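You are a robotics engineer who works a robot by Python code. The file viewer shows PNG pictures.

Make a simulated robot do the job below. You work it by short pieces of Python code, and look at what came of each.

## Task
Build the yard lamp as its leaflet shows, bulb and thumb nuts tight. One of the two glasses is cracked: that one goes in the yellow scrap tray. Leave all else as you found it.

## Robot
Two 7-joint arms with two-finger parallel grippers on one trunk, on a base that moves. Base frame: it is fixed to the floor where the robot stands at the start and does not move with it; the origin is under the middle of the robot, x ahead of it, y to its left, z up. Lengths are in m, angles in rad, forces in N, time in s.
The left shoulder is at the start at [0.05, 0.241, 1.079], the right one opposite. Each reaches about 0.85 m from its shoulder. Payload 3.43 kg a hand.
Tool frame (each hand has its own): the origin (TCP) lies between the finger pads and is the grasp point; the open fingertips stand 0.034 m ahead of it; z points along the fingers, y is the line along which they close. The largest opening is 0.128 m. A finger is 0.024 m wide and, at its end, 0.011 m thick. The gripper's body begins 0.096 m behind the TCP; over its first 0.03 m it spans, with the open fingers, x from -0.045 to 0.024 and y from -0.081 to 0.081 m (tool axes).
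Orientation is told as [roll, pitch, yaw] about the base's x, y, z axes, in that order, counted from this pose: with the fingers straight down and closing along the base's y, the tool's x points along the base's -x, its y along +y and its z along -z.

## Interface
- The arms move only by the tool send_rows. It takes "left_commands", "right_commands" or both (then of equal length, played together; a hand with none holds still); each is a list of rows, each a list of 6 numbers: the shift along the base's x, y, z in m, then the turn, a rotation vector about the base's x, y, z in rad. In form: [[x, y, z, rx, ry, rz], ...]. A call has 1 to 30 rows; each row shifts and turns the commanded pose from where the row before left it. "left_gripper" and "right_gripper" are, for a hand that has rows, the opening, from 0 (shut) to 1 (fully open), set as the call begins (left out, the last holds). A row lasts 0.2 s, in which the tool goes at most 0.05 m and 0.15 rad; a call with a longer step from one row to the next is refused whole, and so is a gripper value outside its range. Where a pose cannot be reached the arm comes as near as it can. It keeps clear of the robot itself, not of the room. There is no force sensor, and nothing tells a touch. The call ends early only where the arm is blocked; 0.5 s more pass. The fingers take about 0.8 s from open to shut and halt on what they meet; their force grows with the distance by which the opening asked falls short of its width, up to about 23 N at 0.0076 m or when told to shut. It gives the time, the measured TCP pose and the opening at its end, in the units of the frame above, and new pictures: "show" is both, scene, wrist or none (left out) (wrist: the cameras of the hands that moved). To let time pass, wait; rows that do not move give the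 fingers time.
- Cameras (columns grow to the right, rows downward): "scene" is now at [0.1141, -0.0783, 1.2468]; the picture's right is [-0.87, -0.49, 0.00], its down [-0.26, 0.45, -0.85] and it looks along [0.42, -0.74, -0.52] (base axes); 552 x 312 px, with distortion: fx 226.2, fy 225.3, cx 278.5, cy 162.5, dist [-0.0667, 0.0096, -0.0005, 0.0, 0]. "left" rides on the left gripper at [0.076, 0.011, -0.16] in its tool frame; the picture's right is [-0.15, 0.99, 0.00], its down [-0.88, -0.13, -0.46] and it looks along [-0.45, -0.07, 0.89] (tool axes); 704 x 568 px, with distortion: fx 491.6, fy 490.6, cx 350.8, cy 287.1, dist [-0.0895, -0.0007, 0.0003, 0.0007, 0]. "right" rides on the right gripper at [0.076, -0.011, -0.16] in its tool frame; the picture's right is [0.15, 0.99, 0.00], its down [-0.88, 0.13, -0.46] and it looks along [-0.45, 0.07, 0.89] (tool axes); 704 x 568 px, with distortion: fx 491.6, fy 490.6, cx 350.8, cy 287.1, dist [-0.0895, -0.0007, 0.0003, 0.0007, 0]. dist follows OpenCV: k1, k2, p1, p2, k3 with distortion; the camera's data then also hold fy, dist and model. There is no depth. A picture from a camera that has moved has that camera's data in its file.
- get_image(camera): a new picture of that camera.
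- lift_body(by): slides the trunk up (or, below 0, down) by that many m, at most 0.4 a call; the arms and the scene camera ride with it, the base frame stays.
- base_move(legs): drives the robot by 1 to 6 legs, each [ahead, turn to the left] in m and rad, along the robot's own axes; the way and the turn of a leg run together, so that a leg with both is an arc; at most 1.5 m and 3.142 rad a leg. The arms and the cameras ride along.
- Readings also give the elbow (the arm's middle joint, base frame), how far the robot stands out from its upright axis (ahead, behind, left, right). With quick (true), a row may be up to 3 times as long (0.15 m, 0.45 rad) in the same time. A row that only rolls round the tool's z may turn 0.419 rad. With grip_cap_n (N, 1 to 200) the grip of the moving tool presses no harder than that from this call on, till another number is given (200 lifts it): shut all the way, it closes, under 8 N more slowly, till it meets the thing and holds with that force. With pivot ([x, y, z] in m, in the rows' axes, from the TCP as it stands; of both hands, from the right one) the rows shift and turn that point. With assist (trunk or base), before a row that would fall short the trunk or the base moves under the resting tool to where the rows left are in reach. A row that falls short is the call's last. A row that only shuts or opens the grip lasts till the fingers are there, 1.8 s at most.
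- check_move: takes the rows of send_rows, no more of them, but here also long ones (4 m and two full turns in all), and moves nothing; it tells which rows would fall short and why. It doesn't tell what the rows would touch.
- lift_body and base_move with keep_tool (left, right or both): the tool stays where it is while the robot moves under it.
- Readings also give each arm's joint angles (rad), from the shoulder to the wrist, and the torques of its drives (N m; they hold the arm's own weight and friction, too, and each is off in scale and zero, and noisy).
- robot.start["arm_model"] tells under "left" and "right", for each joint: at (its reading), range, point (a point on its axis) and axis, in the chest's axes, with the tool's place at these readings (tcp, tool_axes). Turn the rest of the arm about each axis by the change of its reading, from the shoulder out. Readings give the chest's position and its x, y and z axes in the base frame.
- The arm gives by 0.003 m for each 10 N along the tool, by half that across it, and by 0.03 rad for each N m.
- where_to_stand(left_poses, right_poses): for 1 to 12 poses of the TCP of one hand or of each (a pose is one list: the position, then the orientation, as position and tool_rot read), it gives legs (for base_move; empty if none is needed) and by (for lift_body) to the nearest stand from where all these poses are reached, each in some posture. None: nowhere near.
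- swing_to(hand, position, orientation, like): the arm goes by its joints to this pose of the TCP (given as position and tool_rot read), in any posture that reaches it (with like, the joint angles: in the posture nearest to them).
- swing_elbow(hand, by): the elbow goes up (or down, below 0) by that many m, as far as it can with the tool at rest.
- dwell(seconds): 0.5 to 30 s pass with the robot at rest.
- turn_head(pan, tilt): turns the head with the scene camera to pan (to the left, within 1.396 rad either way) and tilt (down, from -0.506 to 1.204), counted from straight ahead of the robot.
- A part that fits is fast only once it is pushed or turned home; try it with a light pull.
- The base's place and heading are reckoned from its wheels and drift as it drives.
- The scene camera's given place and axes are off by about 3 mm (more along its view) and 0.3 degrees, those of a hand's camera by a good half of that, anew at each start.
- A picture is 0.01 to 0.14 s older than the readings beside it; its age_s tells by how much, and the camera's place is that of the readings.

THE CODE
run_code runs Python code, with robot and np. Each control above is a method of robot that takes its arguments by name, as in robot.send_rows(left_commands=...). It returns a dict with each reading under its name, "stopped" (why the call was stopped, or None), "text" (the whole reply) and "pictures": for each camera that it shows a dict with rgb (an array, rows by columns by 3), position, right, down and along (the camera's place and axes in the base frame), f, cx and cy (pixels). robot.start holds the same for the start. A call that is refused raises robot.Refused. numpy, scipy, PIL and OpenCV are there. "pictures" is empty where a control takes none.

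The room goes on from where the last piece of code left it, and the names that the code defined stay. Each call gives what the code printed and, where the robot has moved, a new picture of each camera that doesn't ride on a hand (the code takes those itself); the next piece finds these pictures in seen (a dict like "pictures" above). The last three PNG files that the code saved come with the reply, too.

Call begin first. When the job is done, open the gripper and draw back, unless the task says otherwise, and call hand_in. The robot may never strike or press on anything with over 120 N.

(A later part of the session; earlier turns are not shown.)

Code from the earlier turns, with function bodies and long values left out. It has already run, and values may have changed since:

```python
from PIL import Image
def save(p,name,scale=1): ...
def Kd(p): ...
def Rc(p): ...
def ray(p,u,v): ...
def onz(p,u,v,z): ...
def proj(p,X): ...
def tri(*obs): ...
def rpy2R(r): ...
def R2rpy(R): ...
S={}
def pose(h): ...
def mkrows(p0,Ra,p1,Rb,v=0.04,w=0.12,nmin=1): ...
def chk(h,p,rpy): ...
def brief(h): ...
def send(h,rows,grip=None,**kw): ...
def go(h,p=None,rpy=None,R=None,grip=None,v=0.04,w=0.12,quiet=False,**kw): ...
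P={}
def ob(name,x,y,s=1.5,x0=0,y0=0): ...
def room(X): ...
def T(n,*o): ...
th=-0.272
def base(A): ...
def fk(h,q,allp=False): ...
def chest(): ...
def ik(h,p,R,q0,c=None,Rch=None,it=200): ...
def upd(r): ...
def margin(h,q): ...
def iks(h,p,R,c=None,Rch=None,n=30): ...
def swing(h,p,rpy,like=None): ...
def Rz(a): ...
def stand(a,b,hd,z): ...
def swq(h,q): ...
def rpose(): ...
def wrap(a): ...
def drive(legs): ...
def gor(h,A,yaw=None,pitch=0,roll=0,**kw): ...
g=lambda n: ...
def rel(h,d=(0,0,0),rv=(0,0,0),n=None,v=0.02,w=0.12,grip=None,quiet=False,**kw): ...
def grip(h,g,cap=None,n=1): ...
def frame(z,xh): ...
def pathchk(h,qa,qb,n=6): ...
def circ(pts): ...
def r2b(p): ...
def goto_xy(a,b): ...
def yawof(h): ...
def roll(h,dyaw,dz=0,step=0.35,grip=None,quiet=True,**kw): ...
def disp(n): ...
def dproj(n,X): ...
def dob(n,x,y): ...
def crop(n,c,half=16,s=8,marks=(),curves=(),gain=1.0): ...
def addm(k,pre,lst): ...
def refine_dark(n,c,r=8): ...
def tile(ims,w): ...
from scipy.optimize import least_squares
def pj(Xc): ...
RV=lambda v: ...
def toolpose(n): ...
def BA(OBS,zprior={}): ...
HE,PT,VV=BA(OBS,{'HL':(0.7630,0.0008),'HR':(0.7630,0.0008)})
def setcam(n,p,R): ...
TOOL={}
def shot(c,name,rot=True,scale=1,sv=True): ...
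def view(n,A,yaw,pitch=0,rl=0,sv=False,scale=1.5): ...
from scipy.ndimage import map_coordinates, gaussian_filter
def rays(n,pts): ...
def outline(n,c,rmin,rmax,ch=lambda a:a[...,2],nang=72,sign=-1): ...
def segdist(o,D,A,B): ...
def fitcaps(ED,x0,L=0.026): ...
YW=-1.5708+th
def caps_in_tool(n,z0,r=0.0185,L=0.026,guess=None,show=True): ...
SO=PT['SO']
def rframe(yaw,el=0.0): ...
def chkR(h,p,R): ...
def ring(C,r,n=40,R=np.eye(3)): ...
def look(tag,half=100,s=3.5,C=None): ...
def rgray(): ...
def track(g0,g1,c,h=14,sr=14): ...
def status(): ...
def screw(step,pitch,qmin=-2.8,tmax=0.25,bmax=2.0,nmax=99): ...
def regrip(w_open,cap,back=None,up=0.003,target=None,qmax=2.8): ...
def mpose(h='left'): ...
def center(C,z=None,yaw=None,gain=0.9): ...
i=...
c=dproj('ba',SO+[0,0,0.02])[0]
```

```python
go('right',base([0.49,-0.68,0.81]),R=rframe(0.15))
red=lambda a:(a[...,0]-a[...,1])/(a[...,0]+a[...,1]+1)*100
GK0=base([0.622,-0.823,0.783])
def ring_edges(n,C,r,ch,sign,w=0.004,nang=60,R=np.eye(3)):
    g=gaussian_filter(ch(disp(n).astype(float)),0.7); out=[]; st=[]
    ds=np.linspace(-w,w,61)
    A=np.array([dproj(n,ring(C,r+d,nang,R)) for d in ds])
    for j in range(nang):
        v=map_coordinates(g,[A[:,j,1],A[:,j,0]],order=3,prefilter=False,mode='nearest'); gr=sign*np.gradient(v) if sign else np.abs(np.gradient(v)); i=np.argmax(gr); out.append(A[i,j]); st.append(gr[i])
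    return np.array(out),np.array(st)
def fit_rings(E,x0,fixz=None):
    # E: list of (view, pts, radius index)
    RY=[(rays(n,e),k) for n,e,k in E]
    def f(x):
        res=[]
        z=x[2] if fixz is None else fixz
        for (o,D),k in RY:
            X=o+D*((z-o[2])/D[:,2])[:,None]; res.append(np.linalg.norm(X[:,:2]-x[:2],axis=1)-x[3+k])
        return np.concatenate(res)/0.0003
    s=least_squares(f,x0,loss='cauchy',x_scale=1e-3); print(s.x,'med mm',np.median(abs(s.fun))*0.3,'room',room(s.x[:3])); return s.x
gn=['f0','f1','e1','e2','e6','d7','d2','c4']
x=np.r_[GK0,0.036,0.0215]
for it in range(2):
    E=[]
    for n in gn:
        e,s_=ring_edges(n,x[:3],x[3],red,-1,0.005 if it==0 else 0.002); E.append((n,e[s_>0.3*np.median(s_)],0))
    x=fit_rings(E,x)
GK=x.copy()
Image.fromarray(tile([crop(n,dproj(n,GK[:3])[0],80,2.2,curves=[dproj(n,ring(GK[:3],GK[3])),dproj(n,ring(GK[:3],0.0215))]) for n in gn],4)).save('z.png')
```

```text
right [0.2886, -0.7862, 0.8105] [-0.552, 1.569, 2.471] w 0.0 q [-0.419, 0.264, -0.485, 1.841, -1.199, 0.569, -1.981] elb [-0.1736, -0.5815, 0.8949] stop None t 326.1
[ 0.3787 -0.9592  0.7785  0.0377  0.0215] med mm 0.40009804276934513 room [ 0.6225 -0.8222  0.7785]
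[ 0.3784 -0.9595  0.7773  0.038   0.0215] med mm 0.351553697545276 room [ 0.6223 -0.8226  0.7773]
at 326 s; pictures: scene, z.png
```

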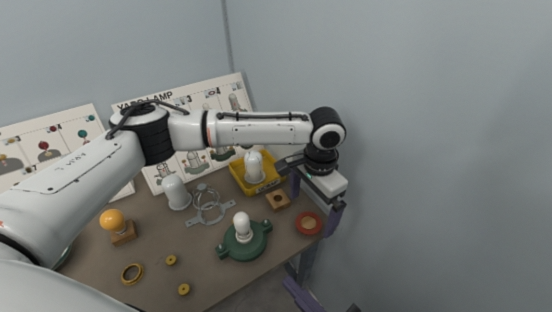

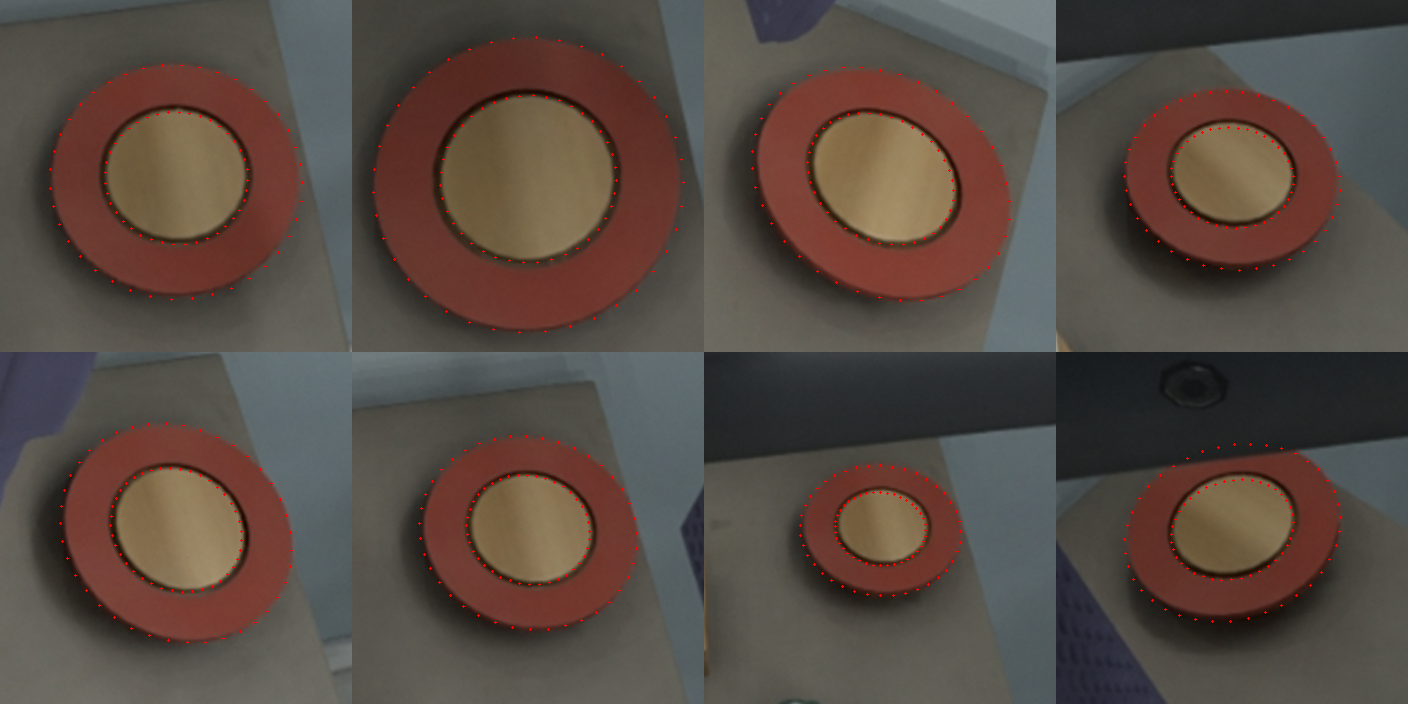

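```python
x=np.r_[GK[:2],0.780,0.021]
for it in range(3):
    E=[]
    for n in gn+['e3','e5']:
        e,s_=ring_edges(n,x[:3],x[3],lambda a:a[...,1],-1,0.003 if it==0 else 0.0015); E.append((n,e[s_>0.3*np.median(s_)],0))
    x=fit_rings(E,x)
PL=x.copy()
shot('right','r1',sv=False)
ims=[]
for n in ['r0','r1']:
    ims.append(crop(n,dproj(n,PL[:3])[0],90,4,curves=[dproj(n,ring(PL[:3],0.037))]))
Image.fromarray(np.hstack(ims)).save('z.png')
```

```text
[ 0.3784 -0.9586  0.7808  0.0207] med mm 0.3510673097817975 room [ 0.622  -0.8217  0.7808]
[ 0.3783 -0.9586  0.7807  0.0207] med mm 0.34689870473580964 room [ 0.622  -0.8217  0.7807]
[ 0.3784 -0.9586  0.7807  0.0207] med mm 0.3505700603395577 room [ 0.622  -0.8217  0.7807]
at 326 s; pictures: z.png
```

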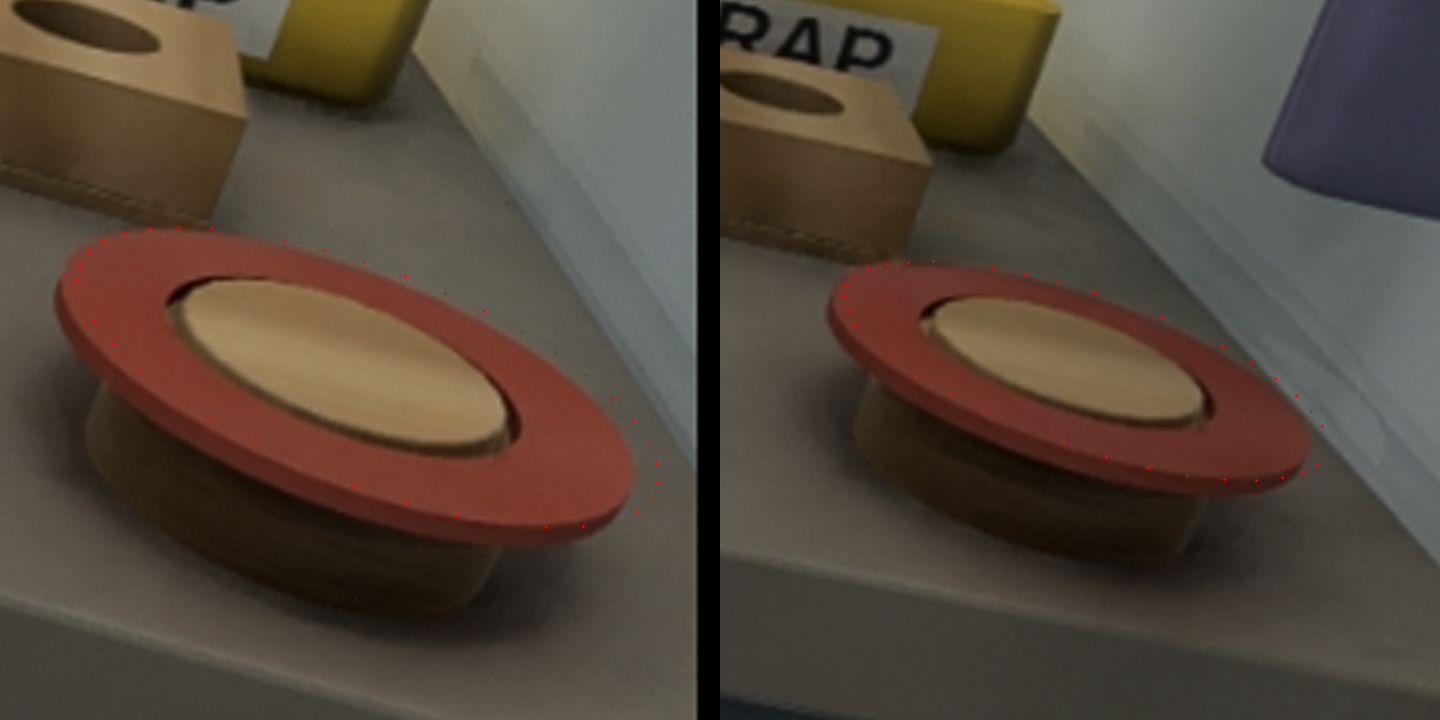

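```python
GC=np.r_[PL[:2],0.7785]
go('left',[GC[0],GC[1],0.84],[0,0,YW],grip=0.092/0.128,v=0.02)
go('left',[GC[0],GC[1],0.807],[0,0,YW],v=0.012)
upd(robot.dwell(seconds=0.5))
center(GC,z=0.807,yaw=YW)
def look2(tag,C,hl=150,hr=100,curves=(),marks=()):
    shot('left',tag+'l',sv=False); shot('right',tag+'r',sv=False)
    p,R=TOOL[tag+'l']; print('tool',p,R2rpy(R),'rel',p-C)
    a=crop(tag+'l',dproj(tag+'l',C)[0],hl,350/hl,marks=dproj(tag+'l',marks) if len(marks) else (),curves=[dproj(tag+'l',c) for c in curves])
    b=crop(tag+'r',dproj(tag+'r',C)[0],hr,350/hr)
    Image.fromarray(np.hstack([a[:699,:699],b[:699,:699]])).save(tag+'.png')
p,R=TOOL['tmp']
look2('k0',GC,curves=[ring(np.r_[p[:2],0.7807],0.0207)])
```

```text
left [0.3781, -0.9579, 0.84] [0.003, 0.0, -1.839] w 0.0919 q [1.351, 0.314, -1.581, 1.403, 1.374, -1.463, 0.456] elb [0.5626, -0.722, 1.115] stop None t 327.1
left [0.3788, -0.9578, 0.8081] [-0.007, -0.001, -1.845] w 0.0919 q [1.295, 0.305, -1.597, 1.36, 1.34, -1.408, 0.422] elb [0.5544, -0.7221, 1.0973] stop None t 328.2
corr [-0.0007 -0.001  -0.0009] [-0.0003 -0.0071  0.003 ]
now [ 0.0001 -0.0004  0.0284] [ 0.0055  0.0017 -1.8386]
tool [ 0.3785 -0.959   0.8069] [ 0.0055  0.0017 -1.8386] rel [ 0.0001 -0.0004  0.0284]
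at 330 s; pictures: scene, k0.png
```

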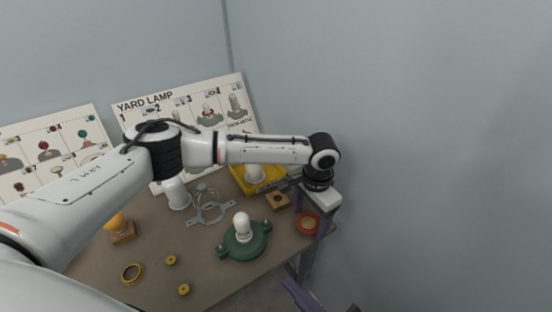

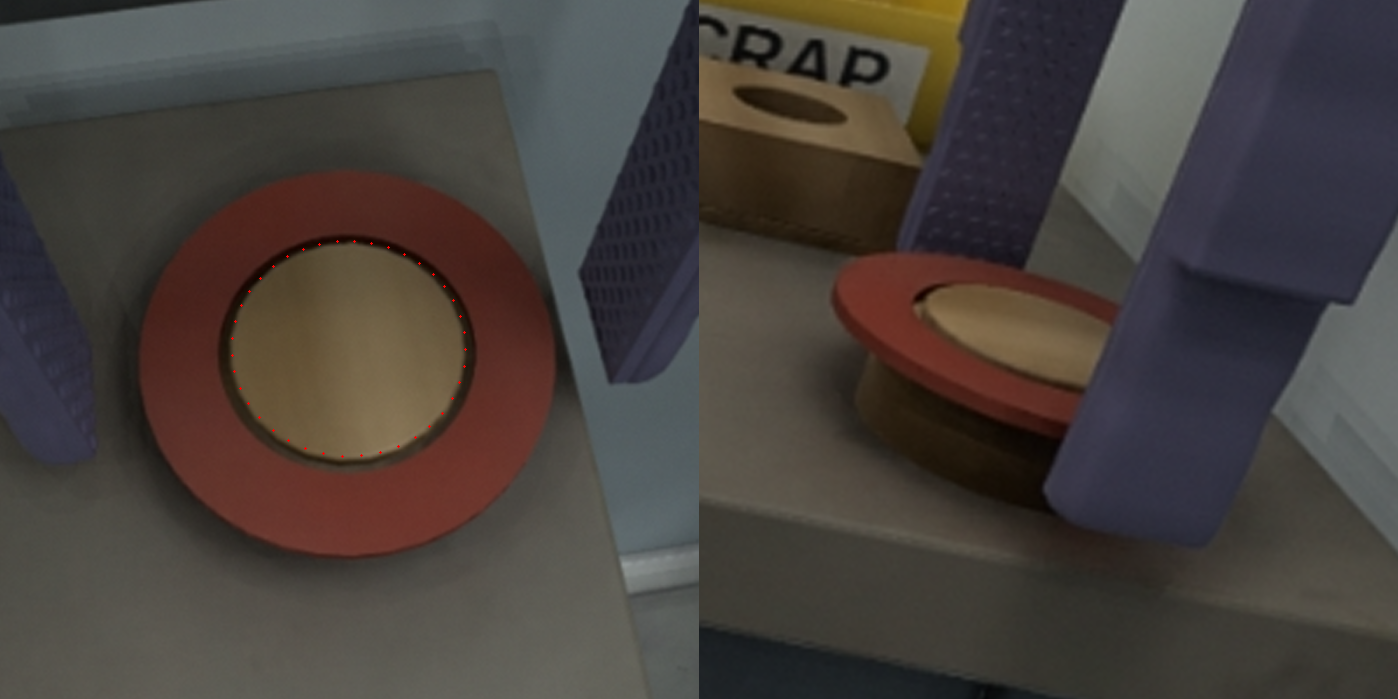

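```python
grip('left',0,cap=12)
look2('k1',GC)
rel('left',[0,0,0.02],v=0.005)
upd(robot.dwell(seconds=0.5))
look2('k2',GC+[0,0,0.02])
```

```text
left width 0.073 [0.3785, -0.96, 0.8067]
tool [ 0.3785 -0.9591  0.8069] [ 0.0055  0.0017 -1.8386] rel [ 0.0002 -0.0005  0.0284]
left [0.3778, -0.9595, 0.8262] [0.005, 0.002, -1.839] w 0.073 tq [15.73, -1.02, 5.69, 0.78, 0.07, -0.04, 0.02] 
tool [ 0.3781 -0.9594  0.8264] [ 0.0049  0.0015 -1.8383] rel [-0.0003 -0.0008  0.0279]
at 333 s; pictures: scene, k1.png, k2.png
```

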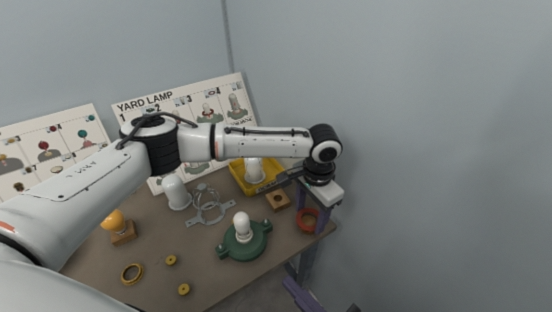

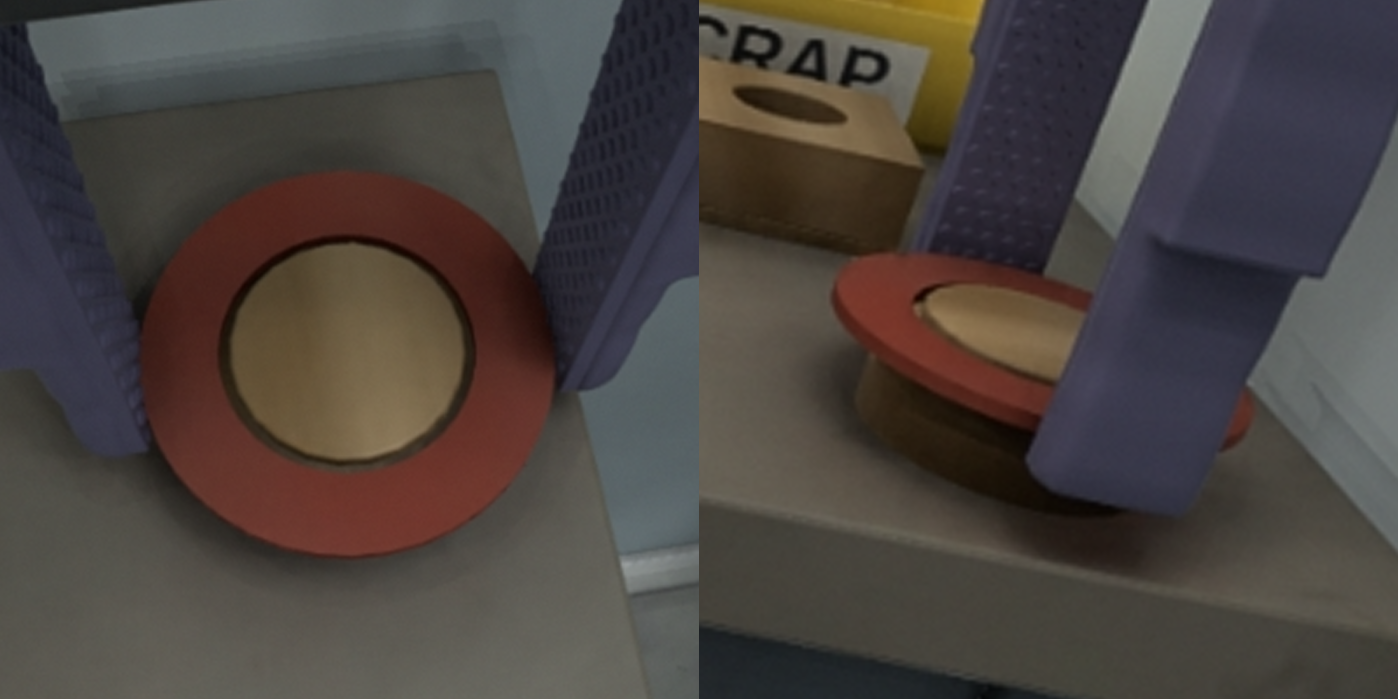

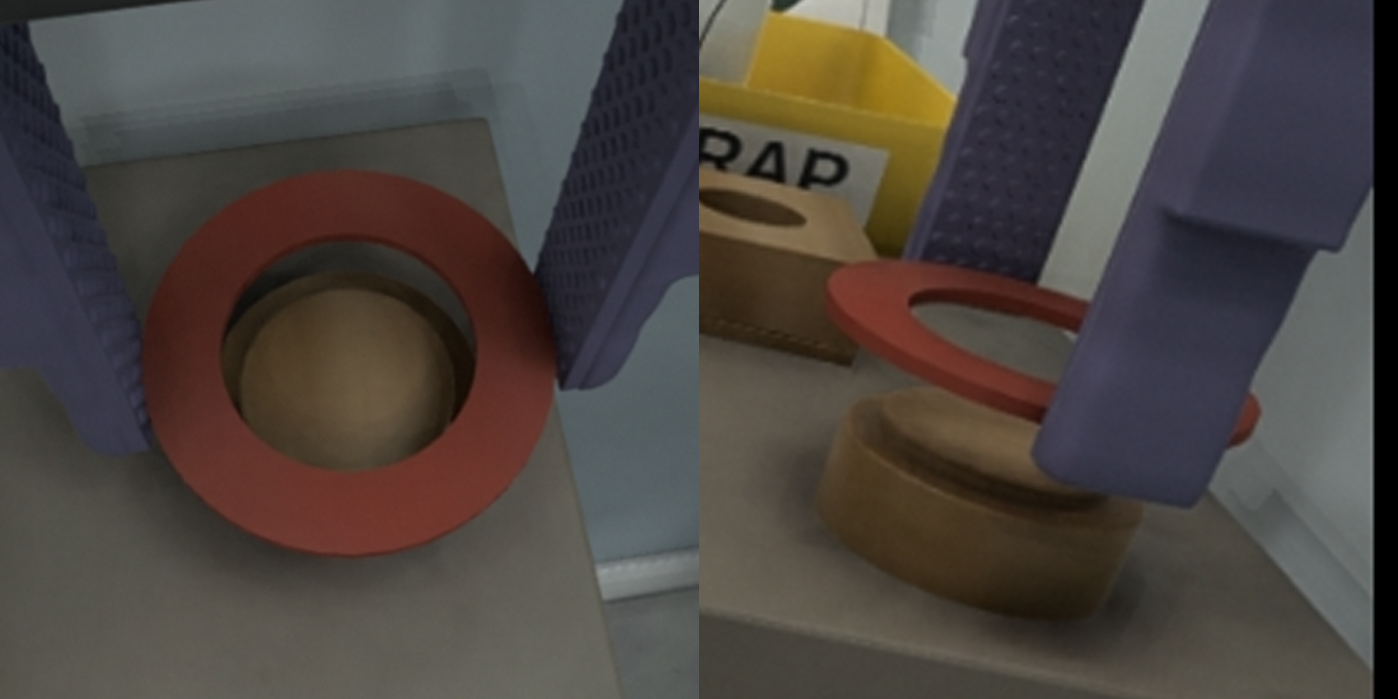

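```python
gor('left',[0.625,-0.80,0.94],-1.57,v=0.03)
go('left',[SO[0],SO[1],0.94],[0,0,YW],v=0.03)
go('right',base([0.53,-0.70,0.81]),R=rframe(0.3))
A=room(SO)
for i,yw in enumerate([-0.6,-2.5,-1.57]): view(f'h{i}',[A[0],A[1],0.935],yw)
def studcrops(ns,keys=('SL','SR'),half=14,s=10):
    Image.fromarray(np.vstack([np.hstack([crop(n,dproj(n,PT[k])[0],half,s,marks=dproj(n,PT[k])) for n in ns]) for k in keys])).save('z.png')
studcrops(['h0','h1','h2','f0'])
Image.fromarray(np.hstack([disp(n)[170:568,150:560] for n in ['h0','h1','h2']])).save('z2.png')
```

```text
left [0.3891, -0.9353, 0.9399] [0.0, 0.0, -1.839] w 0.073 q [1.494, 0.412, -1.473, 1.578, 1.501, -1.639, 0.517] elb [0.587, -0.7099, 1.157] stop None t 334.0
left [0.4722, -0.8109, 0.9406] [-0.003, 0.0, -1.848] w 0.073 q [1.463, 0.902, -1.449, 2.066, 1.532, -1.632, 0.503] elb [0.6709, -0.5839, 1.1642] stop None t 335.6
right [0.3249, -0.8181, 0.8109] [1.145, 1.565, -1.965] w 0.0 q [-0.162, 0.279, -0.559, 1.696, -1.216, 0.663, -1.836] elb [-0.151, -0.6541, 0.8745] stop None t 336.4
left [0.4775, -0.8087, 0.9354] [-0.002, -0.002, -0.875] w 0.073 q [1.438, 0.918, -1.443, 2.075, 1.51, -1.627, 1.468] elb [0.6753, -0.5798, 1.1514] stop None t 339.2
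left [0.4767, -0.8084, 0.9364] [0.005, 0.003, -2.767] w 0.073 q [1.503, 0.916, -1.517, 2.08, 1.531, -1.59, -0.41] elb [0.6725, -0.5808, 1.1702] stop None t 343.4
left [0.4764, -0.809, 0.9318] [-0.002, 0.001, -1.846] w 0.073 q [1.464, 0.913, -1.48, 2.073, 1.518, -1.607, 0.504] elb [0.6735, -0.5794, 1.1618] stop None t 345.9
at 346 s; pictures: scene, z.png, z2.png
```

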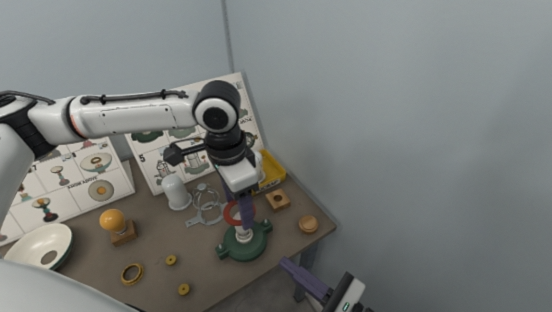

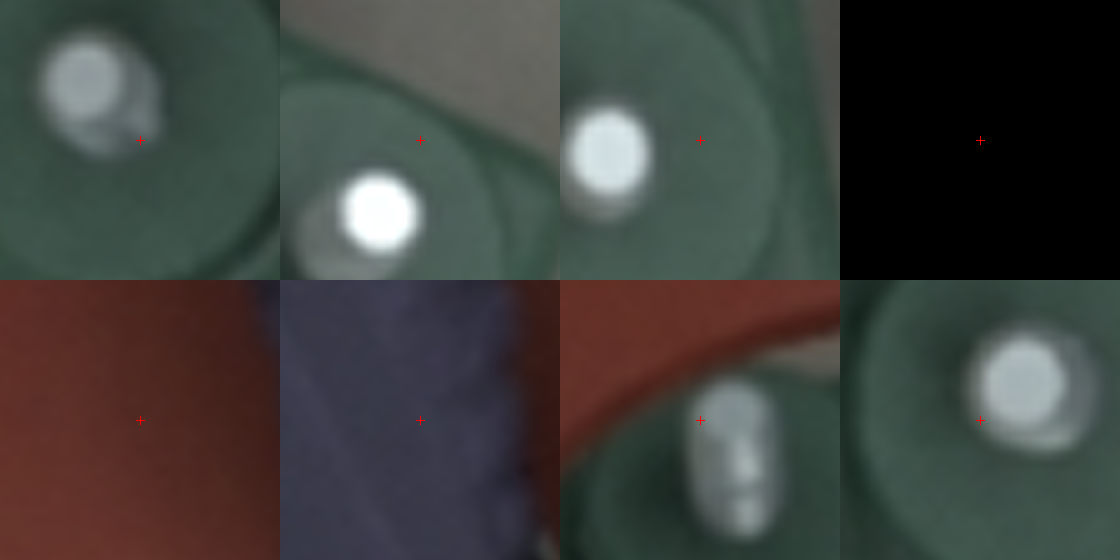

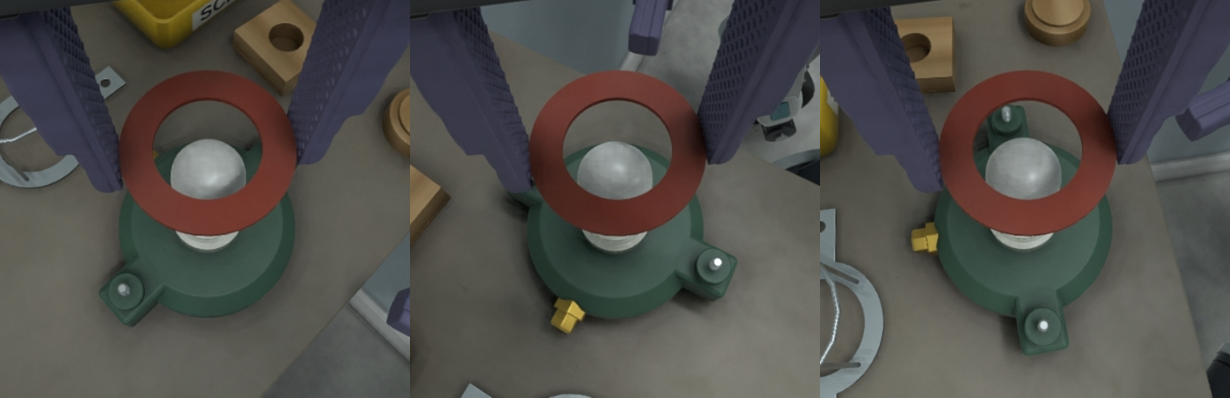

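```python
def upd_pt(k,obs,z=None):
    z=PT[k][2] if z is None else z
    Xs=np.array([onz(*dob(n,*(dproj(n,PT[k])[0]+o)),z) for n,o in obs]); print(k,Xs); return Xs.mean(0)
sl=upd_pt('SL',[('h0',(-5.6,-5.8)),('h1',(-3.9,7.2)),('h2',(-9,1.1))]); sr=upd_pt('SR',[('h2',(3.1,-1.0)),('f0',(4.3,-3.7))])
PT['SL'],PT['SR']=sl,sr
print(np.linalg.norm(sl-sr),(sl+sr)/2-SO)
SO=np.r_[((sl+sr)/2)[:2],SO[2]]; PT['SO']=SO; print(SO)
p,R=mpose(); tgt=SO-R@np.array([0.0006,0,0])
center(tgt,z=0.922,yaw=YW)
look2('k3',SO+[0,0,0.06],hl=130,hr=90)
rel('left',[0,0,-0.035],v=0.007)
upd(robot.dwell(seconds=0.5))
look2('k4',SO+[0,0,0.04],hl=130,hr=90)
```

```text
SL [[ 0.4938 -0.7449  0.8129]
 [ 0.4939 -0.7456  0.8129]
 [ 0.494  -0.7455  0.8129]]
SR [[ 0.4608 -0.8726  0.8128]
 [ 0.4603 -0.8736  0.8128]]
0.13203886399509598 [ 0.0011 -0.0008 -0.0047]
[ 0.4772 -0.8092  0.8175]
corr [ 0.0012 -0.0012 -0.0107] [-0.001  -0.0013  0.003 ]
now [0.0001 0.0001 0.106 ] [-0.0014 -0.001  -1.8377]
tool [ 0.4772 -0.8097  0.9235] [-0.0014 -0.001  -1.8377] rel [-0.     -0.0005  0.046 ]
left [0.4771, -0.8106, 0.8899] [-0.001, 0.0, -1.837] w 0.073 tq [11.84, 0.73, 5.45, 1.57, -0.05, 0.1, 0.08] 
tool [ 0.477  -0.8103  0.89  ] [-0.0008 -0.001  -1.8375] rel [-0.0002 -0.0011  0.0325]
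at 349 s; pictures: scene, k3.png, k4.png
```

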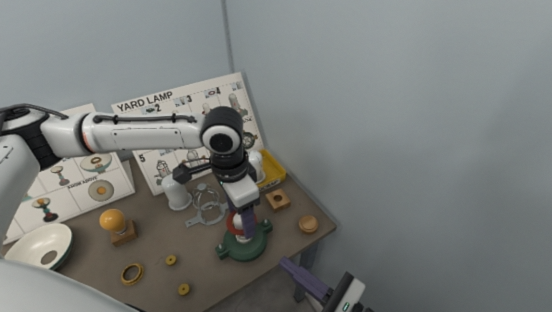

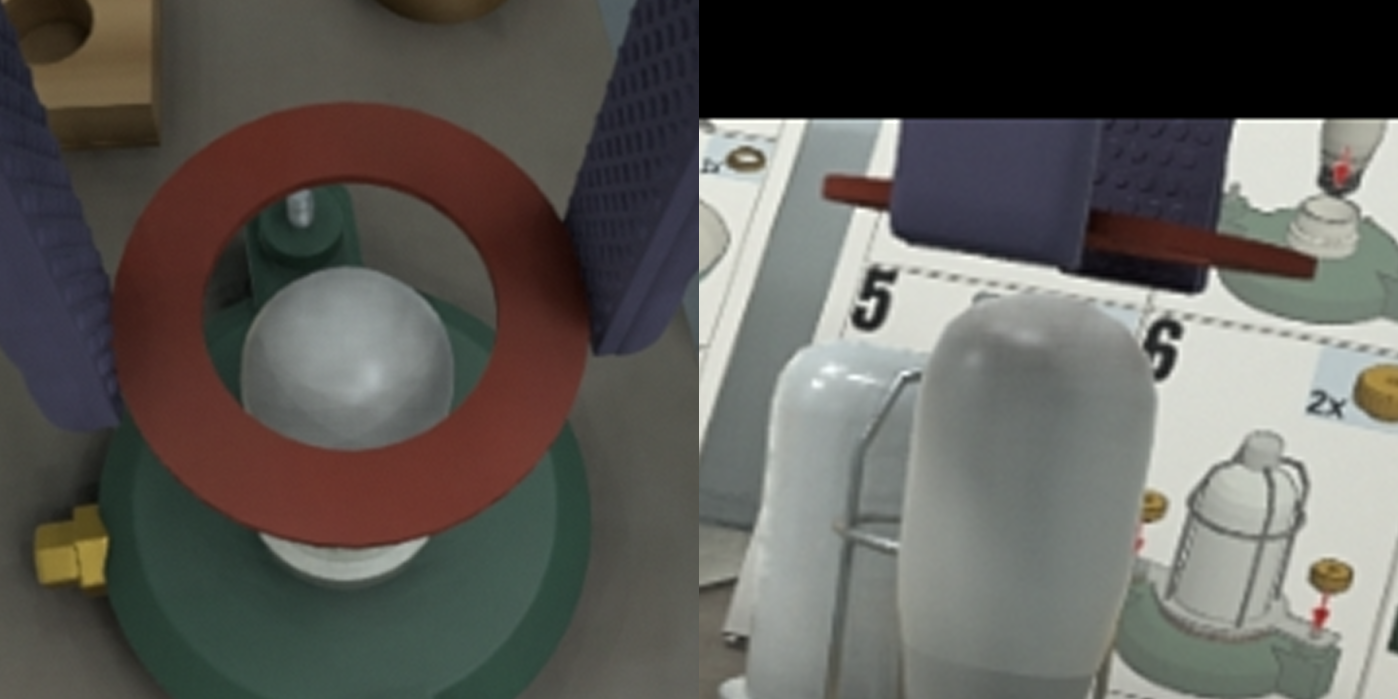

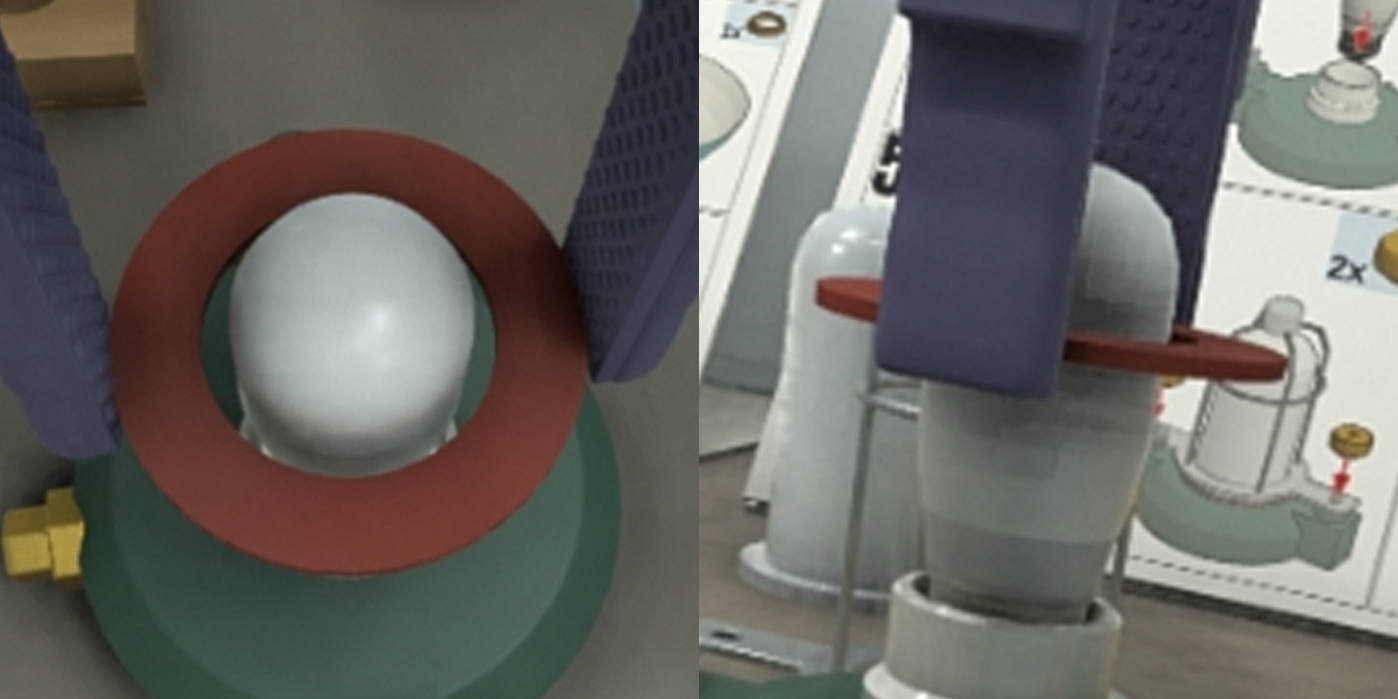

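```python
rel('left',[0,0.0004,-0.05],v=0.007)
upd(robot.dwell(seconds=0.5))
look2('k5',SO+[0,0,-0.01],hl=150,hr=90)
zc=S['left_position'][2]
for i in range(10):
    rel('left',[0,0,-0.002]); zc-=0.002
    if S['left_position'][2]-zc>0.002 and S['left_joint torques'][0]<10: break
look2('k6',SO+[0,0,-0.02],hl=150,hr=90)
```

```text
left [0.4752, -0.8087, 0.8387] [-0.001, 0.0, -1.837] w 0.073 tq [11.86, 0.77, 5.37, 1.78, -0.12, 0.13, 0.07] 
tool [ 0.4755 -0.8093  0.8398] [-0.0014 -0.0006 -1.8378] rel [-0.0017 -0.0001  0.0324]
left [0.4766, -0.8089, 0.8381] [-0.001, -0.002, -1.837] w 0.073 tq [11.6, 1.07, 4.87, 1.38, -0.15, 0.08, 0.03] 
left [0.4764, -0.808, 0.8358] [-0.001, -0.002, -1.837] w 0.073 tq [11.24, 0.82, 4.8, 2.01, -0.11, 0.08, -0.02] 
left [0.4771, -0.8074, 0.8346] [-0.001, -0.002, -1.837] w 0.073 tq [11.24, 0.26, 4.78, 1.26, -0.11, 0.1, 0.05] 
left [0.4768, -0.8091, 0.8323] [-0.001, -0.002, -1.837] w 0.073 tq [11.12, 0.36, 5.31, 1.8, -0.07, 0.06, 0.04] 
left [0.476, -0.8092, 0.8305] [-0.001, 0.0, -1.837] w 0.073 tq [11.11, 0.65, 5.29, 1.56, -0.07, 0.11, 0.03] 
left [0.4768, -0.8082, 0.8281] [-0.001, 0.0, -1.837] w 0.073 tq [11.68, 0.53, 5.24, 1.66, -0.05, 0.14, 0.04] 
left [0.477, -0.8085, 0.8254] [-0.001, 0.0, -1.837] w 0.073 tq [11.74, 0.43, 4.91, 2.26, -0.11, 0.05, 0.09] 
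left [0.477, -0.8085, 0.8254] [0.0, -0.002, -1.837] w 0.073 tq [9.84, 0.12, 3.83, 1.33, -0.15, 0.19, 0.03] 
tool [ 0.4765 -0.808   0.8256] [ 0.0004 -0.0005 -1.8376] rel [-0.0007  0.0012  0.0281]
at 355 s; pictures: scene, k5.png, k6.png
```

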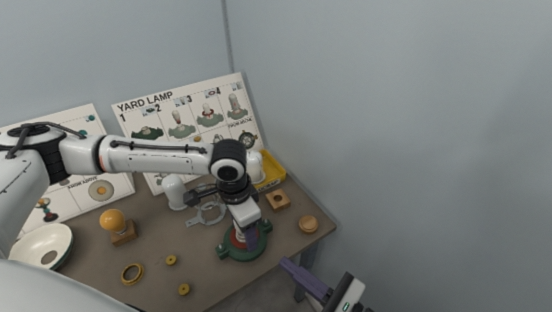

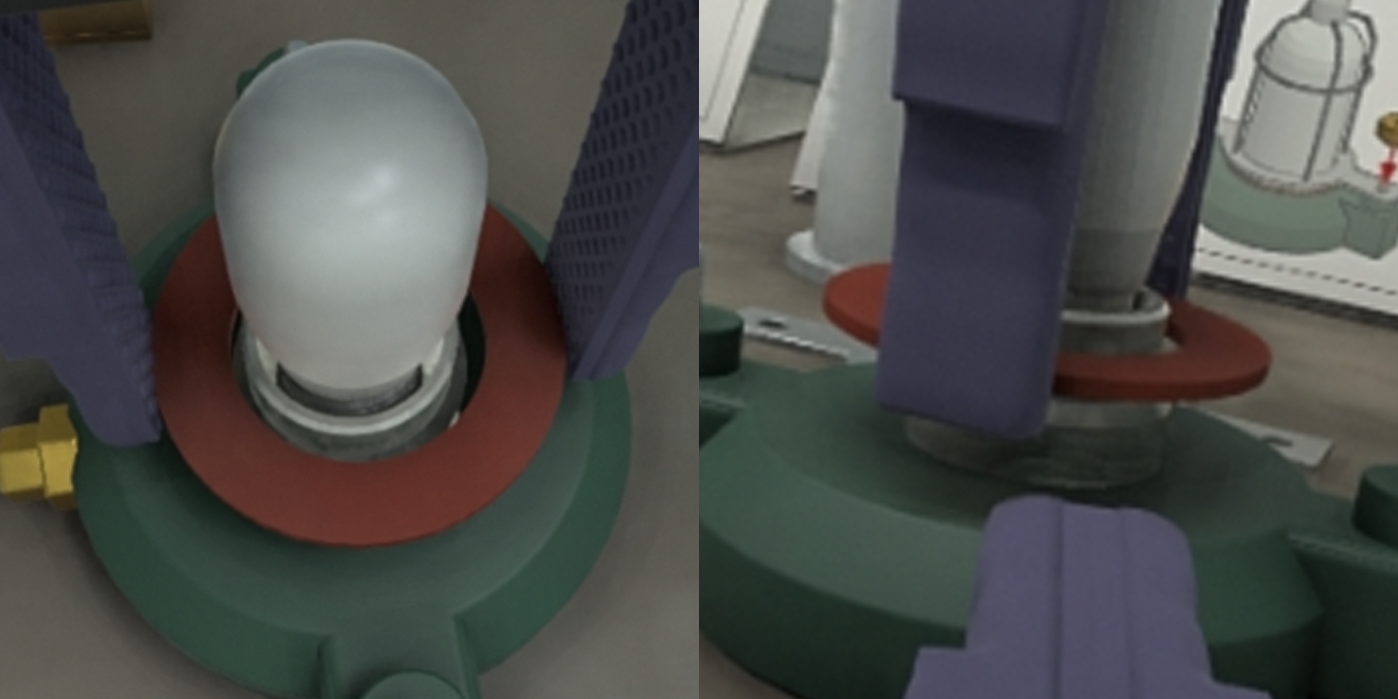

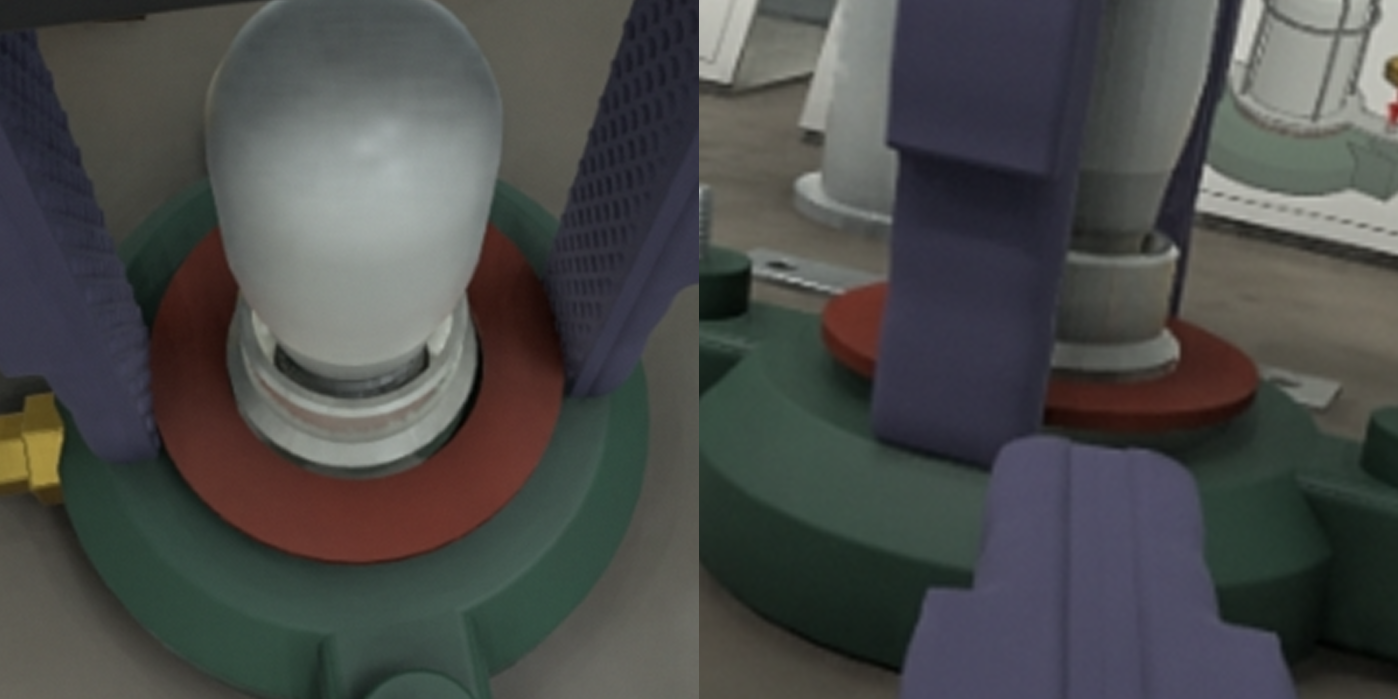

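```python
rel('left',base([0.0007,-0.0003,0.003]))
grip('left',0.086/0.128,cap=200,n=3)
upd(robot.dwell(seconds=0.5))
rel('left',[0,0,0.11],v=0.025)
upd(robot.dwell(seconds=0.5))
look2('k7',SO+[0,0,-0.02],hl=130,hr=90)
```

```text
left [0.4773, -0.8091, 0.8257] [-0.001, -0.002, -1.837] w 0.073 tq [11.96, 1.22, 5.39, 1.76, 0.02, 0.03, 0.09] 
left width 0.0859 [0.4774, -0.809, 0.8258]
left [0.4778, -0.8097, 0.9361] [-0.001, -0.002, -1.837] w 0.0859 tq [11.45, -0.45, 5.47, 0.12, -0.1, 0.04, 0.02] 
tool [ 0.477  -0.8096  0.9359] [-0.0012 -0.0007 -1.8372] rel [-0.0002 -0.0004  0.1385]
at 359 s; pictures: scene, k7.png
```

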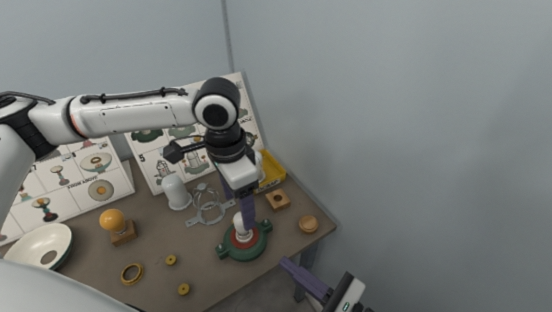

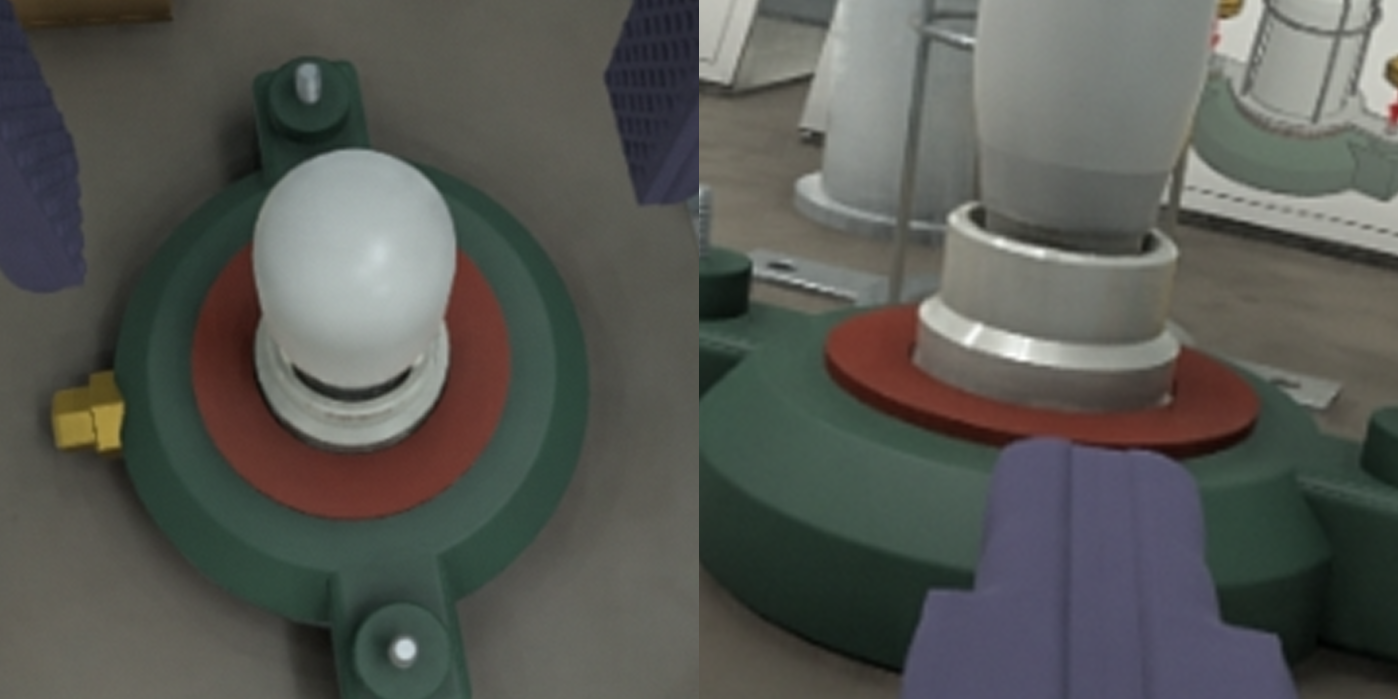

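```python
gor('left',[0.72,-0.62,0.99],-1.3,grip=1)
view('j0',[0.88,-0.50,0.96],-1.2,sv=True)
view('j1',[0.87,-0.54,0.96],0.1,sv=True)
```

```text
left [0.5257, -0.7888, 0.9907] [-0.003, -0.002, -1.576] w 0.1279 q [1.564, 1.063, -1.401, 2.066, 1.648, -1.714, 0.628] elb [0.6881, -0.5384, 1.1782] stop None t 360.8
left [0.7121, -0.718, 0.9593] [0.004, 0.003, -1.473] w 0.1279 q [1.438, 1.445, -1.374, 1.803, 1.566, -1.639, 0.075] elb [0.6859, -0.4214, 1.1754] stop None t 363.2
left [0.6963, -0.7568, 0.9625] [0.001, 0.003, -0.168] w 0.1279 q [1.447, 1.319, -1.367, 1.749, 1.557, -1.66, 1.452] elb [0.6916, -0.4581, 1.1735] stop None t 366.6
at 367 s; pictures: scene, j0.png, j1.png
```

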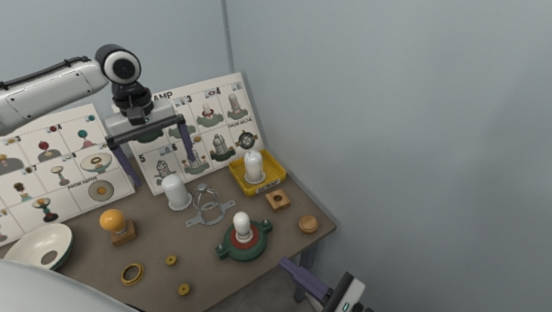

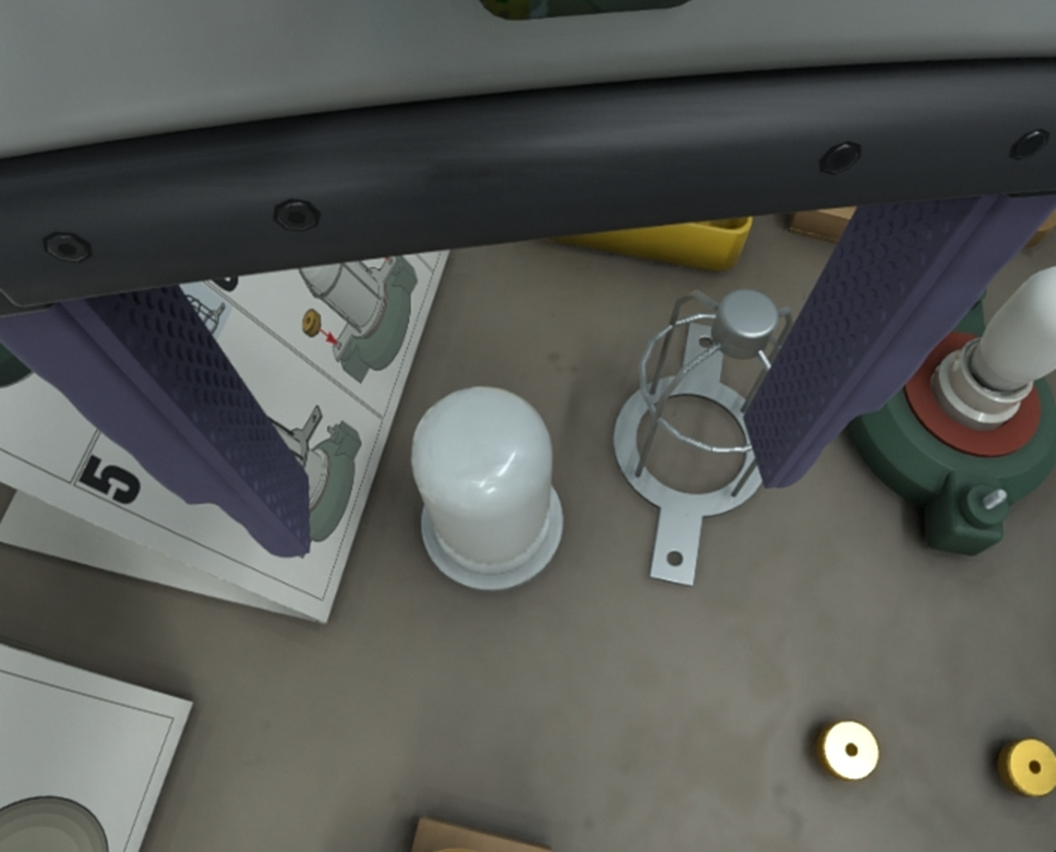

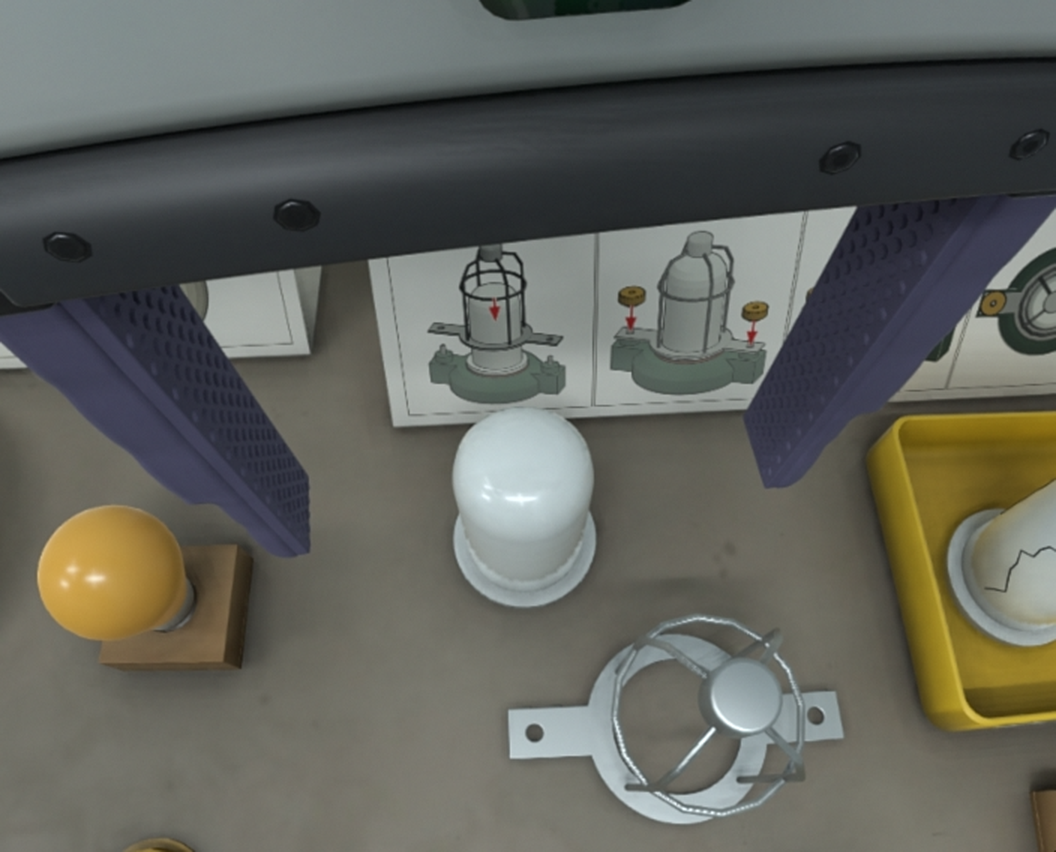

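```python
def flange_fit(ns,C0,r=0.036,z=0.7612,arc=1.5):
    x=np.r_[C0[:2],z,r]
    for it in range(3):
        E=[]
        for n in ns:
            e,s_=ring_edges(n,x[:3],x[3],lambda a:a[...,2],-1,0.004 if it==0 else 0.0015)
            a=np.linspace(0,2*np.pi,60,endpoint=False); d=P[n]['position']-x[:3]; k=np.abs(wrap(a-np.arctan2(d[1],d[0])))<arc
            E.append((n,e[k],0))
        x=fit_rings(E,x,fixz=z)
    return x
g0=onz(*ob('j1',525,541),0.763)
for n in ['j0','j1']: flange_fit([n],g0)
GG=flange_fit(['j0','j1'],g0)
YG=-0.5+th
go('left',[GG[0],GG[1],0.93],[0,0,YG],grip=0.08/0.128)
go('left',[GG[0],GG[1],0.845],[0,0,YG],v=0.015)
upd(robot.dwell(seconds=0.5))
center(GG[:3],z=0.845,yaw=YG)
shot('left','j2',scale=1.2)
x=flange_fit(['j2'],GG); p,R=TOOL['j2']; print('in tool',R.T@(x[:3]-p))
```

```text
[ 0.7314 -0.7644  0.7608  0.0363] med mm 0.03689678654118095 room [ 0.9098 -0.5398  0.7608]
[ 0.7314 -0.7643  0.7608  0.0363] med mm 0.03741872936711271 room [ 0.9098 -0.5397  0.7608]
[ 0.7314 -0.7643  0.7608  0.0363] med mm 0.046836781946557604 room [ 0.9098 -0.5397  0.7608]
[ 0.7333 -0.7645  0.7612  0.0364] med mm 0.05679736903699273 room [ 0.9117 -0.5394  0.7612]
[ 0.7333 -0.7644  0.7612  0.0364] med mm 0.037522583214877336 room [ 0.9117 -0.5393  0.7612]
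[ 0.7333 -0.7644  0.7612  0.0364] med mm 0.049075436931229906 room [ 0.9117 -0.5393  0.7612]
[ 0.7322 -0.7639  0.7604  0.0356] med mm 0.323922647608936 room [ 0.9105 -0.5391  0.7604]
[ 0.732  -0.7639  2.064   0.0356] med mm 0.359904295187577 room [ 0.9104 -0.5392  2.064 ]
[ 0.6977 -0.7117  2.0676  0.1093] med mm 2.723889544005154 room [ 0.8633 -0.4981  2.0676]
left [0.6959, -0.7099, 0.9276] [-0.004, -0.007, -0.775] w 0.0804 q [1.349, 1.482, -1.382, 1.883, 1.539, -1.538, 0.819] elb [0.6841, -0.4092, 1.1719] stop None t 368.2
left [0.6996, -0.7116, 0.8463] [-0.004, 0.004, -0.772] w 0.0804 q [1.204, 1.429, -1.478, 1.806, 1.461, -1.321, 0.808] elb [0.6874, -0.4171, 1.16] stop None t 369.9
corr [-0.0025 -0.0004 -0.0013] [ 0.0005 -0.0056  0.0015]
now [-0.0004 -0.0003 -1.2227] [ 0.0062  0.0032 -0.7727]
[ 0.6988 -0.7133  0.7609  0.0371] med mm 1.4889924411431237 room [ 0.8647 -0.4993  0.7609]
[ 0.6992 -0.7137  0.761   0.0376] med mm 0.6168719329810792 room [ 0.8652 -0.4996  0.761 ]
[ 0.6996 -0.7146  0.761   0.0383] med mm 0.4723456333616538 room [ 0.8658 -0.5004  0.761 ]
in tool [-0.0037 -0.0008  0.084 ]
at 371 s; pictures: scene, j2.png
```

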